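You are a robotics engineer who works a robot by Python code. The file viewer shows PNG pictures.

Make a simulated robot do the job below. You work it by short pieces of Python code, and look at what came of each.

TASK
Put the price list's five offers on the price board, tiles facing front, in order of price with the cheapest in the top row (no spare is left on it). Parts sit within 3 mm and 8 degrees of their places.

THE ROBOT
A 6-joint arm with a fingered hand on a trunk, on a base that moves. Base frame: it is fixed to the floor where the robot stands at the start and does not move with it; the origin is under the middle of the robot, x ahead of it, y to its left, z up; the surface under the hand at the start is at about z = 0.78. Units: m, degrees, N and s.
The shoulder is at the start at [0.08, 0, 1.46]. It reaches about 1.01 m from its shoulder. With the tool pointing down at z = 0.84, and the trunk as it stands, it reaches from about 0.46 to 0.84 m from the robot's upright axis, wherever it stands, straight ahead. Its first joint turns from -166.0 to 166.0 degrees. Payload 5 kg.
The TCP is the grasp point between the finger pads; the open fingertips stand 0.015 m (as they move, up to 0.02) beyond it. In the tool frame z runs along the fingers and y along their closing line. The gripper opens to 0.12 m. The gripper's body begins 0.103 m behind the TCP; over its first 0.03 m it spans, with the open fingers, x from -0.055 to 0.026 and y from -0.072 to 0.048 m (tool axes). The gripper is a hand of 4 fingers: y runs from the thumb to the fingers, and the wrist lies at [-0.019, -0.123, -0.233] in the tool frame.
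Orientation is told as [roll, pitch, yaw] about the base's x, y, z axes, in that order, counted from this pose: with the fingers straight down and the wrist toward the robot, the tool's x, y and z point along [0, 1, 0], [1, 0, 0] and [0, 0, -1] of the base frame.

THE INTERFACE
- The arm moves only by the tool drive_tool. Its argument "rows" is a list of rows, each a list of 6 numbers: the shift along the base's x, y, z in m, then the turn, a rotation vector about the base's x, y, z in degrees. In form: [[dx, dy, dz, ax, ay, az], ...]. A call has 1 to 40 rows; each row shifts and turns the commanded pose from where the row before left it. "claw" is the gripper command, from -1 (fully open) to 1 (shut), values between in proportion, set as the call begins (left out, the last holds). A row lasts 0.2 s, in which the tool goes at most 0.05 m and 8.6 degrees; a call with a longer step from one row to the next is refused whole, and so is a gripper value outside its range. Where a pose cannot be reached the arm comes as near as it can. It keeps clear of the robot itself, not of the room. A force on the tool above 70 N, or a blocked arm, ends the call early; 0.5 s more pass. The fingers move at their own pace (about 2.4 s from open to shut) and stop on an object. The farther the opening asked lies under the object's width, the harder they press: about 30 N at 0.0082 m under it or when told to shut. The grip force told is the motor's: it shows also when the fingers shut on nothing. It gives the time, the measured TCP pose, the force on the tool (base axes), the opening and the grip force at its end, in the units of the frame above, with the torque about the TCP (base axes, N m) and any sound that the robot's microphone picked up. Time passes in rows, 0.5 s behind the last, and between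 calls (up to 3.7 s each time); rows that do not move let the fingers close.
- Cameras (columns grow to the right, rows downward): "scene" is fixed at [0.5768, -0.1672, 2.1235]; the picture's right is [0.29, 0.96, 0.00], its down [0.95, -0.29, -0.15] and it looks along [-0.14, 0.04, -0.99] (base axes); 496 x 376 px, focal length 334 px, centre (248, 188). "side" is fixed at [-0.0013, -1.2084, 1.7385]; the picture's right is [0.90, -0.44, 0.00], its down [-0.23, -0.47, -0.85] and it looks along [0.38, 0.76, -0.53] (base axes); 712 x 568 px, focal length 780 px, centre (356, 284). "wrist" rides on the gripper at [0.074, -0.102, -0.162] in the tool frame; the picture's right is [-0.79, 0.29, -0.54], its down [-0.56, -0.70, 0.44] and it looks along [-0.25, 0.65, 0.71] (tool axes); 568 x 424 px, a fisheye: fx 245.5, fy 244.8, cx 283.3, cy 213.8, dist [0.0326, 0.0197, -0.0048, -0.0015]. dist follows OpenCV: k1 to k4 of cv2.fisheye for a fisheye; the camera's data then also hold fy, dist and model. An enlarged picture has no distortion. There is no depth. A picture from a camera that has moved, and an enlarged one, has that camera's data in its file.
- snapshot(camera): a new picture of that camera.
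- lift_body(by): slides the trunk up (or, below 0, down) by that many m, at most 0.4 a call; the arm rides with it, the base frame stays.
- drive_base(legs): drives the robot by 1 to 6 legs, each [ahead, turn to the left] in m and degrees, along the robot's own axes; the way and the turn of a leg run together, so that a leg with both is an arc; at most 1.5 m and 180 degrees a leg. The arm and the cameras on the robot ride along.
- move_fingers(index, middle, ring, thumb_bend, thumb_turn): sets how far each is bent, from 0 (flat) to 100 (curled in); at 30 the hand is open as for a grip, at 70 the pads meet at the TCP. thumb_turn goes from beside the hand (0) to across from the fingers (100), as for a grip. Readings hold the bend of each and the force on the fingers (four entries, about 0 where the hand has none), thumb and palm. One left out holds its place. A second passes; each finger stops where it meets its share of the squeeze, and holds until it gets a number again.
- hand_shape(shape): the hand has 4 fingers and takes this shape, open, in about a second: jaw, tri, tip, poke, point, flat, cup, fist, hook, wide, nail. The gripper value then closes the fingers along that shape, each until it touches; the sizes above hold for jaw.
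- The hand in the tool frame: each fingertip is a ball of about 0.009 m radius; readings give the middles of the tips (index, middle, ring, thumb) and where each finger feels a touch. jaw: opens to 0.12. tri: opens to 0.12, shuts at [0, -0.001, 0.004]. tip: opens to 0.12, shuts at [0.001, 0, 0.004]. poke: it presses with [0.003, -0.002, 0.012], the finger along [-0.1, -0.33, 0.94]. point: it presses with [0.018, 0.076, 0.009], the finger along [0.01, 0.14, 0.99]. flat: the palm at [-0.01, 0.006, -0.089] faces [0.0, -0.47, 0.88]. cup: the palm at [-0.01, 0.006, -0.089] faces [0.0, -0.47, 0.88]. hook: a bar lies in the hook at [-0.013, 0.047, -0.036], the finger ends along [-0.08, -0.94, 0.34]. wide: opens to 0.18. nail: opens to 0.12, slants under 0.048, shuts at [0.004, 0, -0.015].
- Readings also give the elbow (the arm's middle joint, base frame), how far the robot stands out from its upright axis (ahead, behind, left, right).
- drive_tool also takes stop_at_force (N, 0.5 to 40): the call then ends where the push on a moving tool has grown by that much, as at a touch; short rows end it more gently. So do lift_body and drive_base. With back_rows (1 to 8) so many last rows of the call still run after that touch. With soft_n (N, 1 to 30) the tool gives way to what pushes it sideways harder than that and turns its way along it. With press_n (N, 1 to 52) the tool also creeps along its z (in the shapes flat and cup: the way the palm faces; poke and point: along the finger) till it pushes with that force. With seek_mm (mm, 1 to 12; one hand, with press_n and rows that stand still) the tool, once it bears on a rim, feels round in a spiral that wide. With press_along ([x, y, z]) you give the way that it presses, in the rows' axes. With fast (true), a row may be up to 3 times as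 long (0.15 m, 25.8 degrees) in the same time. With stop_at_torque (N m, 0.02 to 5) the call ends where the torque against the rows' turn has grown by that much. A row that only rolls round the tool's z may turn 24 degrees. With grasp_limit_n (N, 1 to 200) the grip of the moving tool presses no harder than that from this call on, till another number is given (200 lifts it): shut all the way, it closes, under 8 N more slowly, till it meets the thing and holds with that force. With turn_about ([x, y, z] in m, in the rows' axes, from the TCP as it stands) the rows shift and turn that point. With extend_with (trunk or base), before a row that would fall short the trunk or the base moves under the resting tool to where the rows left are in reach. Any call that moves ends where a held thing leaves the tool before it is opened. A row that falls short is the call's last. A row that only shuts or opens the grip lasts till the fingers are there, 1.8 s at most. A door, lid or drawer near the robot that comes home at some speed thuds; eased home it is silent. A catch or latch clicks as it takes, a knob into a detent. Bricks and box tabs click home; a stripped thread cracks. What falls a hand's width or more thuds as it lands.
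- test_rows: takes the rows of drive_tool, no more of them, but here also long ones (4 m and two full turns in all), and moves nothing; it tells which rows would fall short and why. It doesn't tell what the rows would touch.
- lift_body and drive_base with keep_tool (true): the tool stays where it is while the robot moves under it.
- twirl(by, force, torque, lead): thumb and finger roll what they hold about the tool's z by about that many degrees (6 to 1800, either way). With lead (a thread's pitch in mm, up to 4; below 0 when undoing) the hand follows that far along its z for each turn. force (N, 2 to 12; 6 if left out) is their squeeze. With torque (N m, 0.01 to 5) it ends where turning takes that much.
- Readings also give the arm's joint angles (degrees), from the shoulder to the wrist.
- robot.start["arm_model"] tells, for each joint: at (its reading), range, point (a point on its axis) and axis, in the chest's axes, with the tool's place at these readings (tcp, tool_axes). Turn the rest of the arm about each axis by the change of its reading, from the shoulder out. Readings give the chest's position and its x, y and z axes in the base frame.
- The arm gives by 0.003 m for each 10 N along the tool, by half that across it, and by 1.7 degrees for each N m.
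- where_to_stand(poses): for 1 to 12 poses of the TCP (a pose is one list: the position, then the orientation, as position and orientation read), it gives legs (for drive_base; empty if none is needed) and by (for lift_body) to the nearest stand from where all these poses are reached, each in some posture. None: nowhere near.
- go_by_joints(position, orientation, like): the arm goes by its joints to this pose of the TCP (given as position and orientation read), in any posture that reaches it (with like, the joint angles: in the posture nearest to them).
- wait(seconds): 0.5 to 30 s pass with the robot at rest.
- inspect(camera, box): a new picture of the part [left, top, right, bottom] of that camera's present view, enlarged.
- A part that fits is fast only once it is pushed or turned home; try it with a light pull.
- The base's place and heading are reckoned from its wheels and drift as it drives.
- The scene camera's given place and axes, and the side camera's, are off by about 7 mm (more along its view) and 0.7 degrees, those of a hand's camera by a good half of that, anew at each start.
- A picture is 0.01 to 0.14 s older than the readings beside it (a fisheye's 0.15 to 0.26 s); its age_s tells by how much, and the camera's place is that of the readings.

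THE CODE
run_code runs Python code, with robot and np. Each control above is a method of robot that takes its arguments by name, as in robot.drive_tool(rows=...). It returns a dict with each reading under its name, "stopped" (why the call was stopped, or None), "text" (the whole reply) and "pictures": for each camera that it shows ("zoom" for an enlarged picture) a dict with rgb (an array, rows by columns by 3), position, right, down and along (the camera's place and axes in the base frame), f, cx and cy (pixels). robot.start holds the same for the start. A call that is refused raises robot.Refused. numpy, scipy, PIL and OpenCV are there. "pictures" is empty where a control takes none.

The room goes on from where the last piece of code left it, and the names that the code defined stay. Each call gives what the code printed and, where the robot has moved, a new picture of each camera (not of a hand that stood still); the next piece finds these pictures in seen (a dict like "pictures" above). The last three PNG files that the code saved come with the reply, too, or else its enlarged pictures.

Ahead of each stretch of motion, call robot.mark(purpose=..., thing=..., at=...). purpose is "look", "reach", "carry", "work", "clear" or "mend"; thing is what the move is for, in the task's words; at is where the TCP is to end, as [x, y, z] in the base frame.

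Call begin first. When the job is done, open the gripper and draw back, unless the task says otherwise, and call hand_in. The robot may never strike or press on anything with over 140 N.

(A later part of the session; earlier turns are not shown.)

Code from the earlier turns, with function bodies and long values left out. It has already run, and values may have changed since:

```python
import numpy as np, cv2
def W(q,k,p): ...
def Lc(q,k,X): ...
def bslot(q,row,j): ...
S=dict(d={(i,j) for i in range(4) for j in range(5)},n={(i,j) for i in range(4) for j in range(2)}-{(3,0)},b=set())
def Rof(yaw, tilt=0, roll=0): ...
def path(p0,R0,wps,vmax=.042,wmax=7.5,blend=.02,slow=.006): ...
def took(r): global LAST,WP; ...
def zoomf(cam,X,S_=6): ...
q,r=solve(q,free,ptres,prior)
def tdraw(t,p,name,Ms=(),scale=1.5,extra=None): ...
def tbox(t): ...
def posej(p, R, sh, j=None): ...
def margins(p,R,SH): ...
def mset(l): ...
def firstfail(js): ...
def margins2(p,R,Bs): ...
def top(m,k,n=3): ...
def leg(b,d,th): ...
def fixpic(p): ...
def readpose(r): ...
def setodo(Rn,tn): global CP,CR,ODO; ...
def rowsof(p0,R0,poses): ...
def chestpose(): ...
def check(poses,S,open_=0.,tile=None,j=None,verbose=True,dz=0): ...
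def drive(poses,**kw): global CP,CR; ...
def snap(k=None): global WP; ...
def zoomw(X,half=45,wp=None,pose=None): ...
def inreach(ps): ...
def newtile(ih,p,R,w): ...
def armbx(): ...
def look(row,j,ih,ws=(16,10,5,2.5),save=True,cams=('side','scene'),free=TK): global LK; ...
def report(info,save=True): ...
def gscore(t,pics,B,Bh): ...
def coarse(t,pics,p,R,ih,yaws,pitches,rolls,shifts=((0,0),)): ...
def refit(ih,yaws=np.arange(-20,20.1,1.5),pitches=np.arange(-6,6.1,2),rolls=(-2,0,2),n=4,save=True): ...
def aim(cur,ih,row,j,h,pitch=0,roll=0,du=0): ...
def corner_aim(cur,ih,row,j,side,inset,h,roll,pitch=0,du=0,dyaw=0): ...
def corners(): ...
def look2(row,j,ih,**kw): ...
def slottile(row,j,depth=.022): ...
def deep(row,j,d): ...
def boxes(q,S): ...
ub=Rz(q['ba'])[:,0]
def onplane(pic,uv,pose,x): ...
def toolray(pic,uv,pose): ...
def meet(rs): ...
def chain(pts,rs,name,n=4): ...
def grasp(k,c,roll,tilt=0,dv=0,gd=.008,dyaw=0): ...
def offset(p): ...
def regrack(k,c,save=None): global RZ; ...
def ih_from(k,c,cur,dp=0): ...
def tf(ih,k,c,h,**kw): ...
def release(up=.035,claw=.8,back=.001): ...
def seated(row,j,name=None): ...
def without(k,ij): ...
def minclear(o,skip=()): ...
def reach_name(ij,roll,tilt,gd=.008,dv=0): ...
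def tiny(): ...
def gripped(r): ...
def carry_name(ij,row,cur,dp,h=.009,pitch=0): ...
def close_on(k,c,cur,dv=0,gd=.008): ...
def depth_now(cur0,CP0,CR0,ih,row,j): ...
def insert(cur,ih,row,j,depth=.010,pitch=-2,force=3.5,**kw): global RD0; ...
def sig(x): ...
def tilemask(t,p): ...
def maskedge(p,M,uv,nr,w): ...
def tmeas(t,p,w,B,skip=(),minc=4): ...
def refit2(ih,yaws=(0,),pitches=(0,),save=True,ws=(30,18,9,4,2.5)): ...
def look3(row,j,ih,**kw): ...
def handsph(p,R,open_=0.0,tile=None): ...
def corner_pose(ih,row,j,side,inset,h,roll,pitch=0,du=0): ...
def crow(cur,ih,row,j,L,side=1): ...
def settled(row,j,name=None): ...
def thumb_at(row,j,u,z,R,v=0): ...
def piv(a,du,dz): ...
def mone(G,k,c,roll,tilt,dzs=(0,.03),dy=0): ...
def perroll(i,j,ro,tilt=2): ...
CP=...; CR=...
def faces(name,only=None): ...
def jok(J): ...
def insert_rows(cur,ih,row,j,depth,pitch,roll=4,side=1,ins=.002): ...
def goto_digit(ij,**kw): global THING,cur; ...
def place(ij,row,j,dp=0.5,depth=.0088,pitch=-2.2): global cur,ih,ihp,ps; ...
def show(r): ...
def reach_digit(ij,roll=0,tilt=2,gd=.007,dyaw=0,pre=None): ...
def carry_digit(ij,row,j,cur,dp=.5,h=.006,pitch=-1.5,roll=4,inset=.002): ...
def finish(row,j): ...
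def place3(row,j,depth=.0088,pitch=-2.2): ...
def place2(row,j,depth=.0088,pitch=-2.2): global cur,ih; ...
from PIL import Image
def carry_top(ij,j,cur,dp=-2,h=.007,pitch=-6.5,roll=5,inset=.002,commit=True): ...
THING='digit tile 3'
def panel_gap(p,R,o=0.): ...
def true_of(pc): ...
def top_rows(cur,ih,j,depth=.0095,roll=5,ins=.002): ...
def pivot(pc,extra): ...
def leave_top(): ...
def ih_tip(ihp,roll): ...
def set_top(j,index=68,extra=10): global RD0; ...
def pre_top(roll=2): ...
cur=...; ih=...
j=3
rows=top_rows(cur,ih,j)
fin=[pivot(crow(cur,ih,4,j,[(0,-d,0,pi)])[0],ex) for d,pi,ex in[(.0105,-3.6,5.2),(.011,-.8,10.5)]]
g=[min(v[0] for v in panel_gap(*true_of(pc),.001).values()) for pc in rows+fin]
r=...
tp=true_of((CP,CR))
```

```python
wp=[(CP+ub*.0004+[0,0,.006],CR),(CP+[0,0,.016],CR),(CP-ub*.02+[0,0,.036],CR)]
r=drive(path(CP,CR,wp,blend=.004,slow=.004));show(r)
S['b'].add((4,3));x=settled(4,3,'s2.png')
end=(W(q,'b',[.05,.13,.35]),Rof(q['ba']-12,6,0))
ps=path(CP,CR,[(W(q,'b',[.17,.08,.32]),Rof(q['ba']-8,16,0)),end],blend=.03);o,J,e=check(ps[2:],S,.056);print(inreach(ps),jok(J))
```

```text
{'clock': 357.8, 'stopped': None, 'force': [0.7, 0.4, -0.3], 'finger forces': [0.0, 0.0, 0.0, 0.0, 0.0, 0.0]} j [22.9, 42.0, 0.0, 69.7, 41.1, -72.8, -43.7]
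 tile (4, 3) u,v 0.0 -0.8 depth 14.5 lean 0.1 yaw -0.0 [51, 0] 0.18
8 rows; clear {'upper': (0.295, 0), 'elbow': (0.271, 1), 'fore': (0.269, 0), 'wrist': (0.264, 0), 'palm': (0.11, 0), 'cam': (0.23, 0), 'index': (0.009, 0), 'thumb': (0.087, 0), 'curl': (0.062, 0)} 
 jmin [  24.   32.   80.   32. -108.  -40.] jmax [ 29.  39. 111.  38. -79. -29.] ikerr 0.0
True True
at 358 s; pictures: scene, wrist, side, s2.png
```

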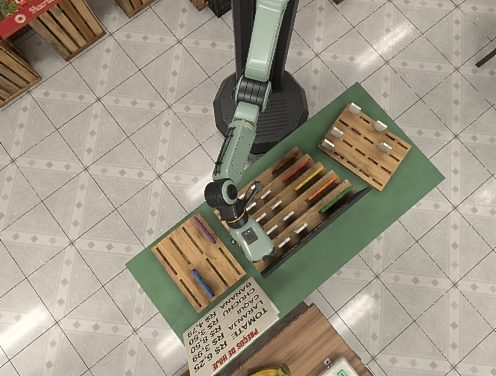

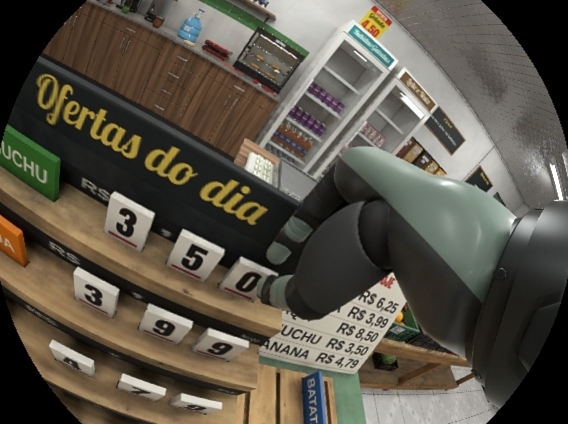

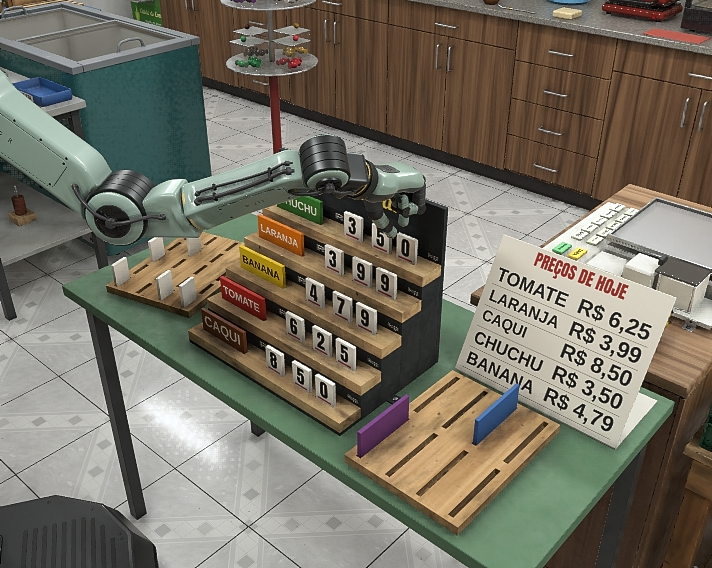

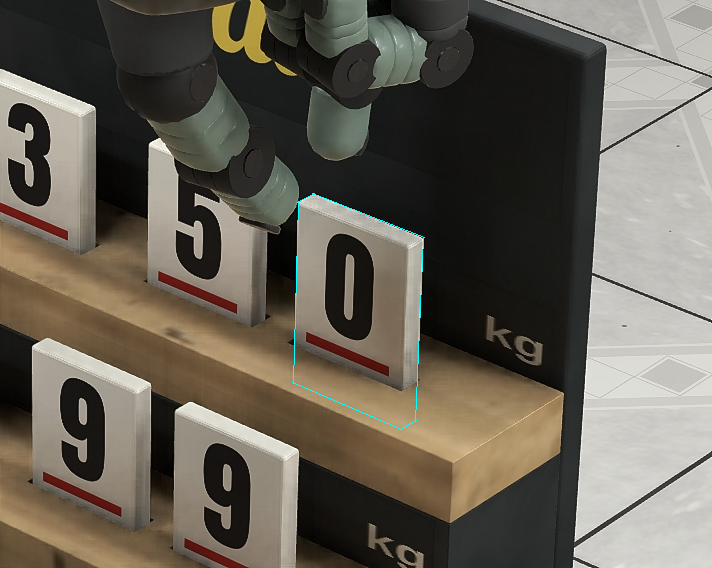

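```python
end=(W(q,'b',[-.005,.22,.39]),Rof(q['ba']-14,20,0))
ps=path(CP,CR,[(W(q,'b',[.17,.085,.315]),Rof(q['ba']-9,20,0)),end],blend=.03);o,J,e=check(ps[3:],S,.056);o0,_,_=check(ps[:3],S,.02)
if inreach(ps) and jok(J) and minclear(o)>.01 and minclear(o0)>.005:
    robot.mark(purpose='clear',thing='price board',at=[float(v) for v in end[0]])
    r=drive(ps+[ps[-1]]*2,claw=-1);show(r);print(r['grip_width'])
    for row in range(4,-1,-1):
        for j in range(4): settled(row,j)
    z=robot.inspect(camera='side',box=[170,140,470,440])['pictures']['zoom'];Image.fromarray(z['rgb']).save('f1.png')
    z=robot.inspect(camera='side',box=[430,220,700,460])['pictures']['zoom'];Image.fromarray(z['rgb']).save('f2.png')
    z=robot.inspect(camera='scene',box=[120,70,450,330])['pictures']['zoom'];Image.fromarray(z['rgb']).save('f3.png')
else: print('not run')
```

```text
9 rows; clear {'upper': (0.288, 1), 'elbow': (0.266, 2), 'fore': (0.269, 0), 'wrist': (0.294, 0), 'palm': (0.14, 0), 'cam': (0.26, 0), 'index': (0.04, 0), 'thumb': (0.11, 0), 'curl': (0.094, 0)} 
 jmin [  25.   18.   90.   38. -106.  -38.] jmax [ 35.  34. 137.  44. -81. -20.] ikerr 0.0
3 rows; clear {'upper': (0.293, 2), 'elbow': (0.27, 2), 'fore': (0.24, 0), 'wrist': (0.234, 0), 'palm': (0.083, 0), 'cam': (0.199, 0), 'index': (0.011, 0), 'thumb': (0.044, 0), 'curl': (0.031, 0)} 
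 jmin [ 23.  37.  71.  39. -77. -43.] jmax [ 24.  42.  82.  41. -73. -40.] ikerr 0.0
{'clock': 360.7, 'stopped': None, 'force': [-0.3, 0.7, -0.7], 'finger forces': [0.0, 0.0, 0.0, 0.0, 0.1, 0.0]} j [35.7, 17.3, 0.0, 137.2, 43.9, -105.6, -20.8]
0.1077
 tile (4, 0) u,v 0.4 0.7 depth 15.4 lean 0.7 yaw -0.2 [96, 94] 0.57
 tile (4, 1) u,v 0.4 0.7 depth 14.9 lean 0.0 yaw -0.2 [63, 63] 0.14
 tile (4, 2) u,v -0.4 0.0 depth 14.8 lean 0.0 yaw -0.2 [63, 63] 0.12
 tile (4, 3) u,v 0.5 -0.4 depth 14.9 lean 0.1 yaw -0.1 [63, 63] 0.13
 tile (3, 0) u,v 0.3 0.3 depth 15.9 lean 0.1 yaw -0.3 [94, 96] 0.25
 tile (3, 1) u,v 0.1 0.4 depth 14.9 lean 0.0 yaw -0.0 [63, 63] 0.1
 tile (3, 2) u,v 0.1 -0.2 depth 14.8 lean 0.1 yaw -0.0 [63, 63] 0.09
 tile (3, 3) u,v -0.0 0.5 depth 14.8 lean -0.0 yaw -0.1 [63, 63] 0.22
 tile (2, 0) u,v 0.1 -0.9 depth 14.9 lean 0.3 yaw -0.1 [98, 98] 0.39
 tile (2, 1) u,v 0.3 -0.2 depth 15.0 lean 0.0 yaw -0.1 [62, 63] 0.23
 tile (2, 2) u,v 0.3 -0.4 depth 15.0 lean -0.2 yaw 0.1 [63, 63] 0.27
 tile (2, 3) u,v 0.0 0.4 depth 14.8 lean 0.4 yaw 1.1 [63, 63] 0.35
 tile (1, 0) u,v 0.3 0.4 depth 14.7 lean -0.1 yaw -0.1 [98, 98] 0.23
 tile (1, 1) u,v -0.1 -0.4 depth 14.7 lean -0.2 yaw 0.1 [61, 63] 0.27
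 tile (1, 2) u,v 0.4 0.2 depth 14.9 lean 0.1 yaw -0.0 [63, 63] 0.23
 tile (1, 3) u,v -0.2 -0.1 depth 14.5 lean -0.0 yaw -0.6 [63, 63] 0.23
 tile (0, 0) u,v 0.3 -0.4 depth 22.9 lean -0.5 yaw 0.4 [85, 92] 0.22
 tile (0, 1) u,v 0.2 -0.1 depth 14.9 lean -0.2 yaw -0.6 [62, 63] 0.28
 tile (0, 2) u,v 0.4 -0.5 depth 14.9 lean 0.0 yaw -0.2 [63, 63] 0.2
 tile (0, 3) u,v 0.1 -0.5 depth 14.8 lean 0.1 yaw -0.3 [63, 63] 0.29
at 392 s; pictures: scene, wrist, side, f1.png, f2.png, f3.png
```

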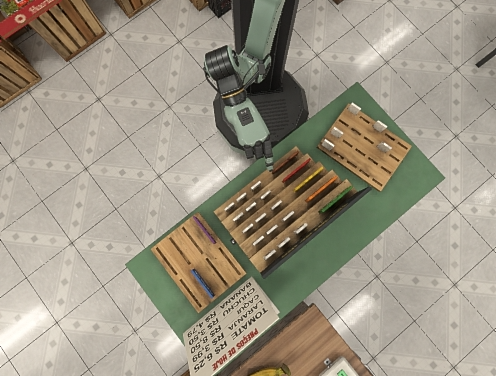

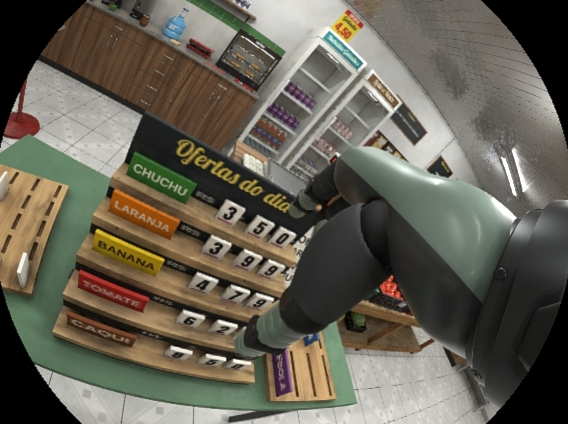

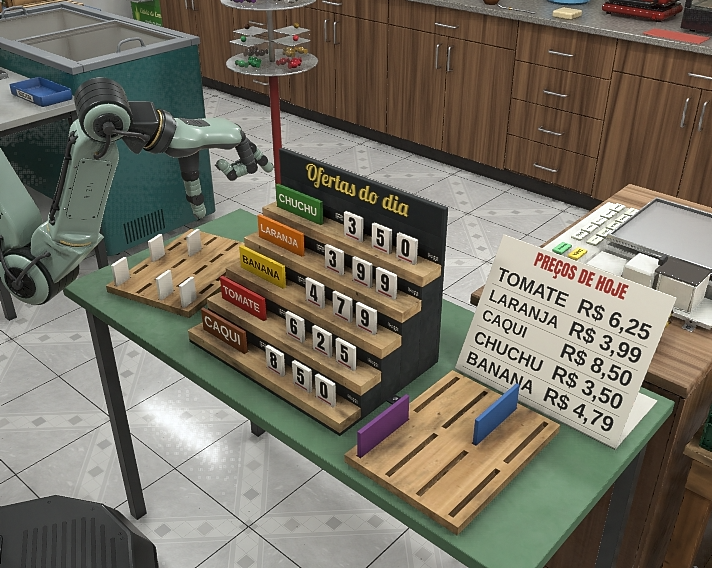

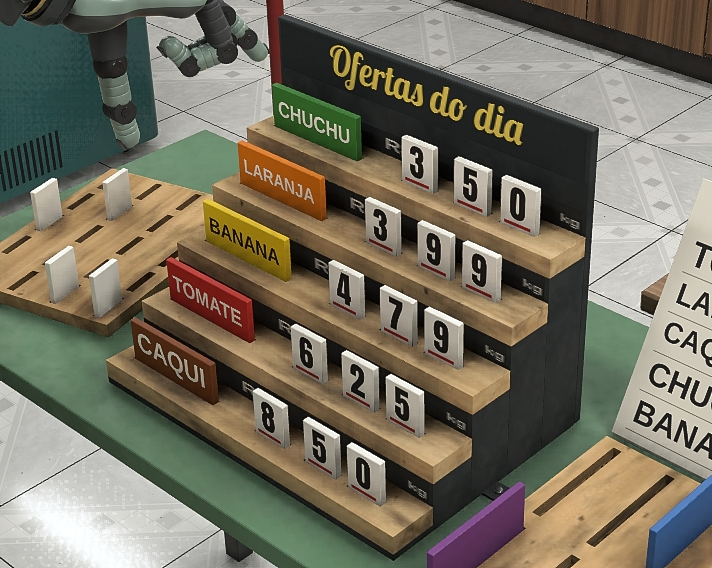

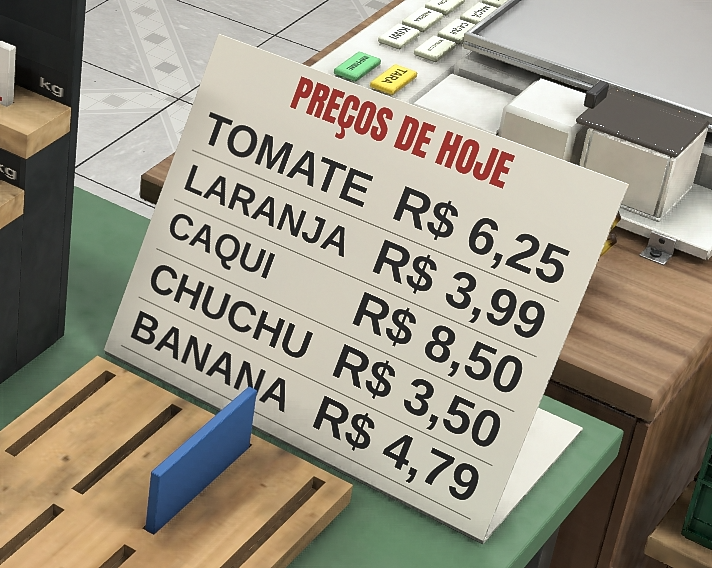

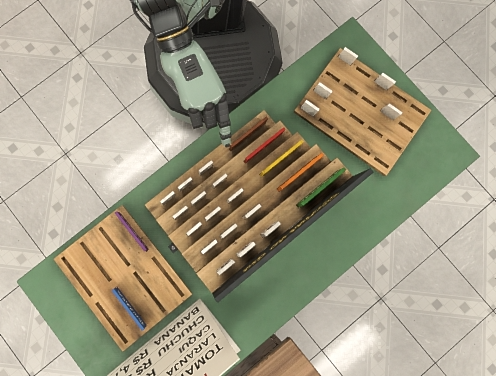

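```python
t0=slottile(0,0,.015);z=zoomf('side',tbox(t0)[0]+[0,0,.01]);tdraw(t0,z,'c1.png',(),1.3);Image.fromarray(z['rgb']).save('c0.png')
```

```text
at 394 s; pictures: c1.png, c0.png
```

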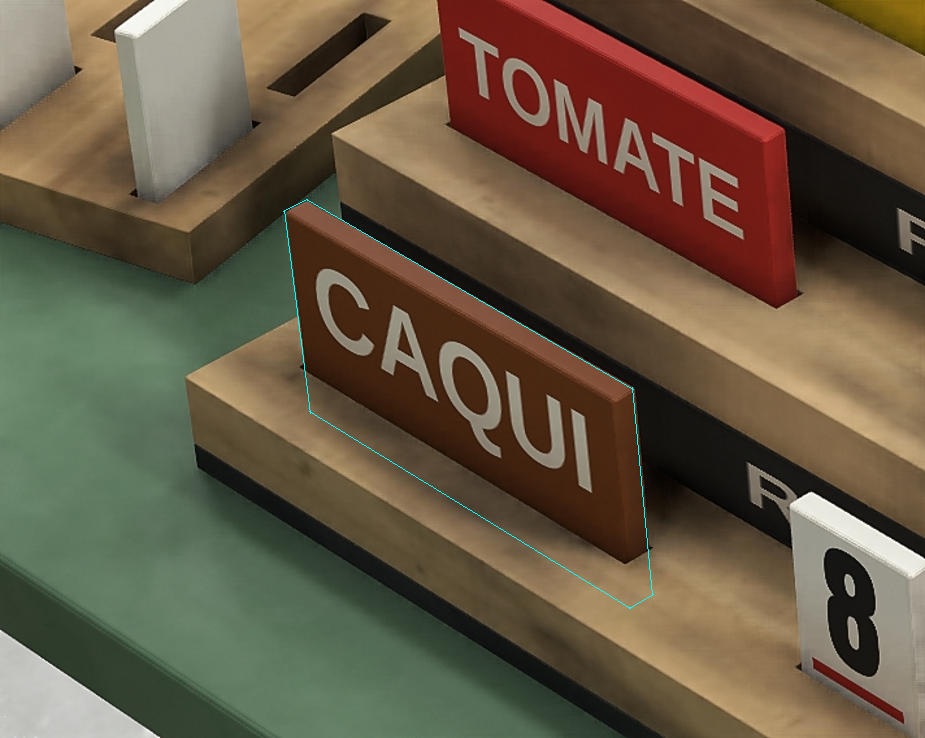

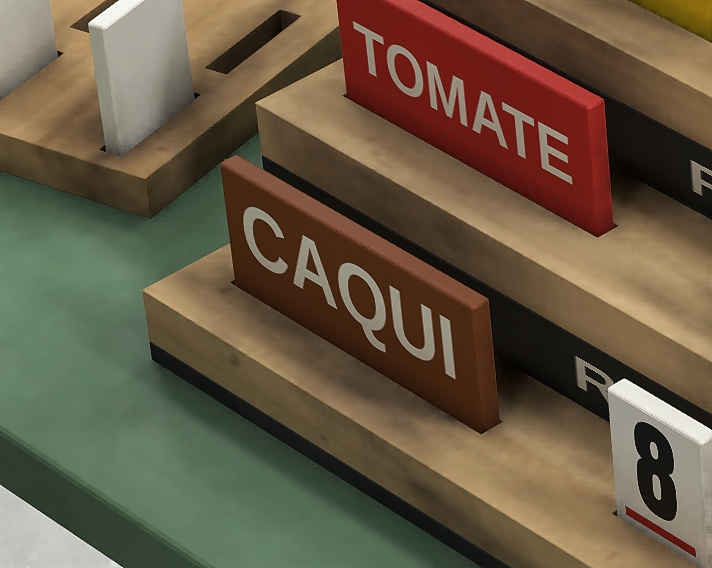

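Request:
hand_in()

```text
Handed in.
```

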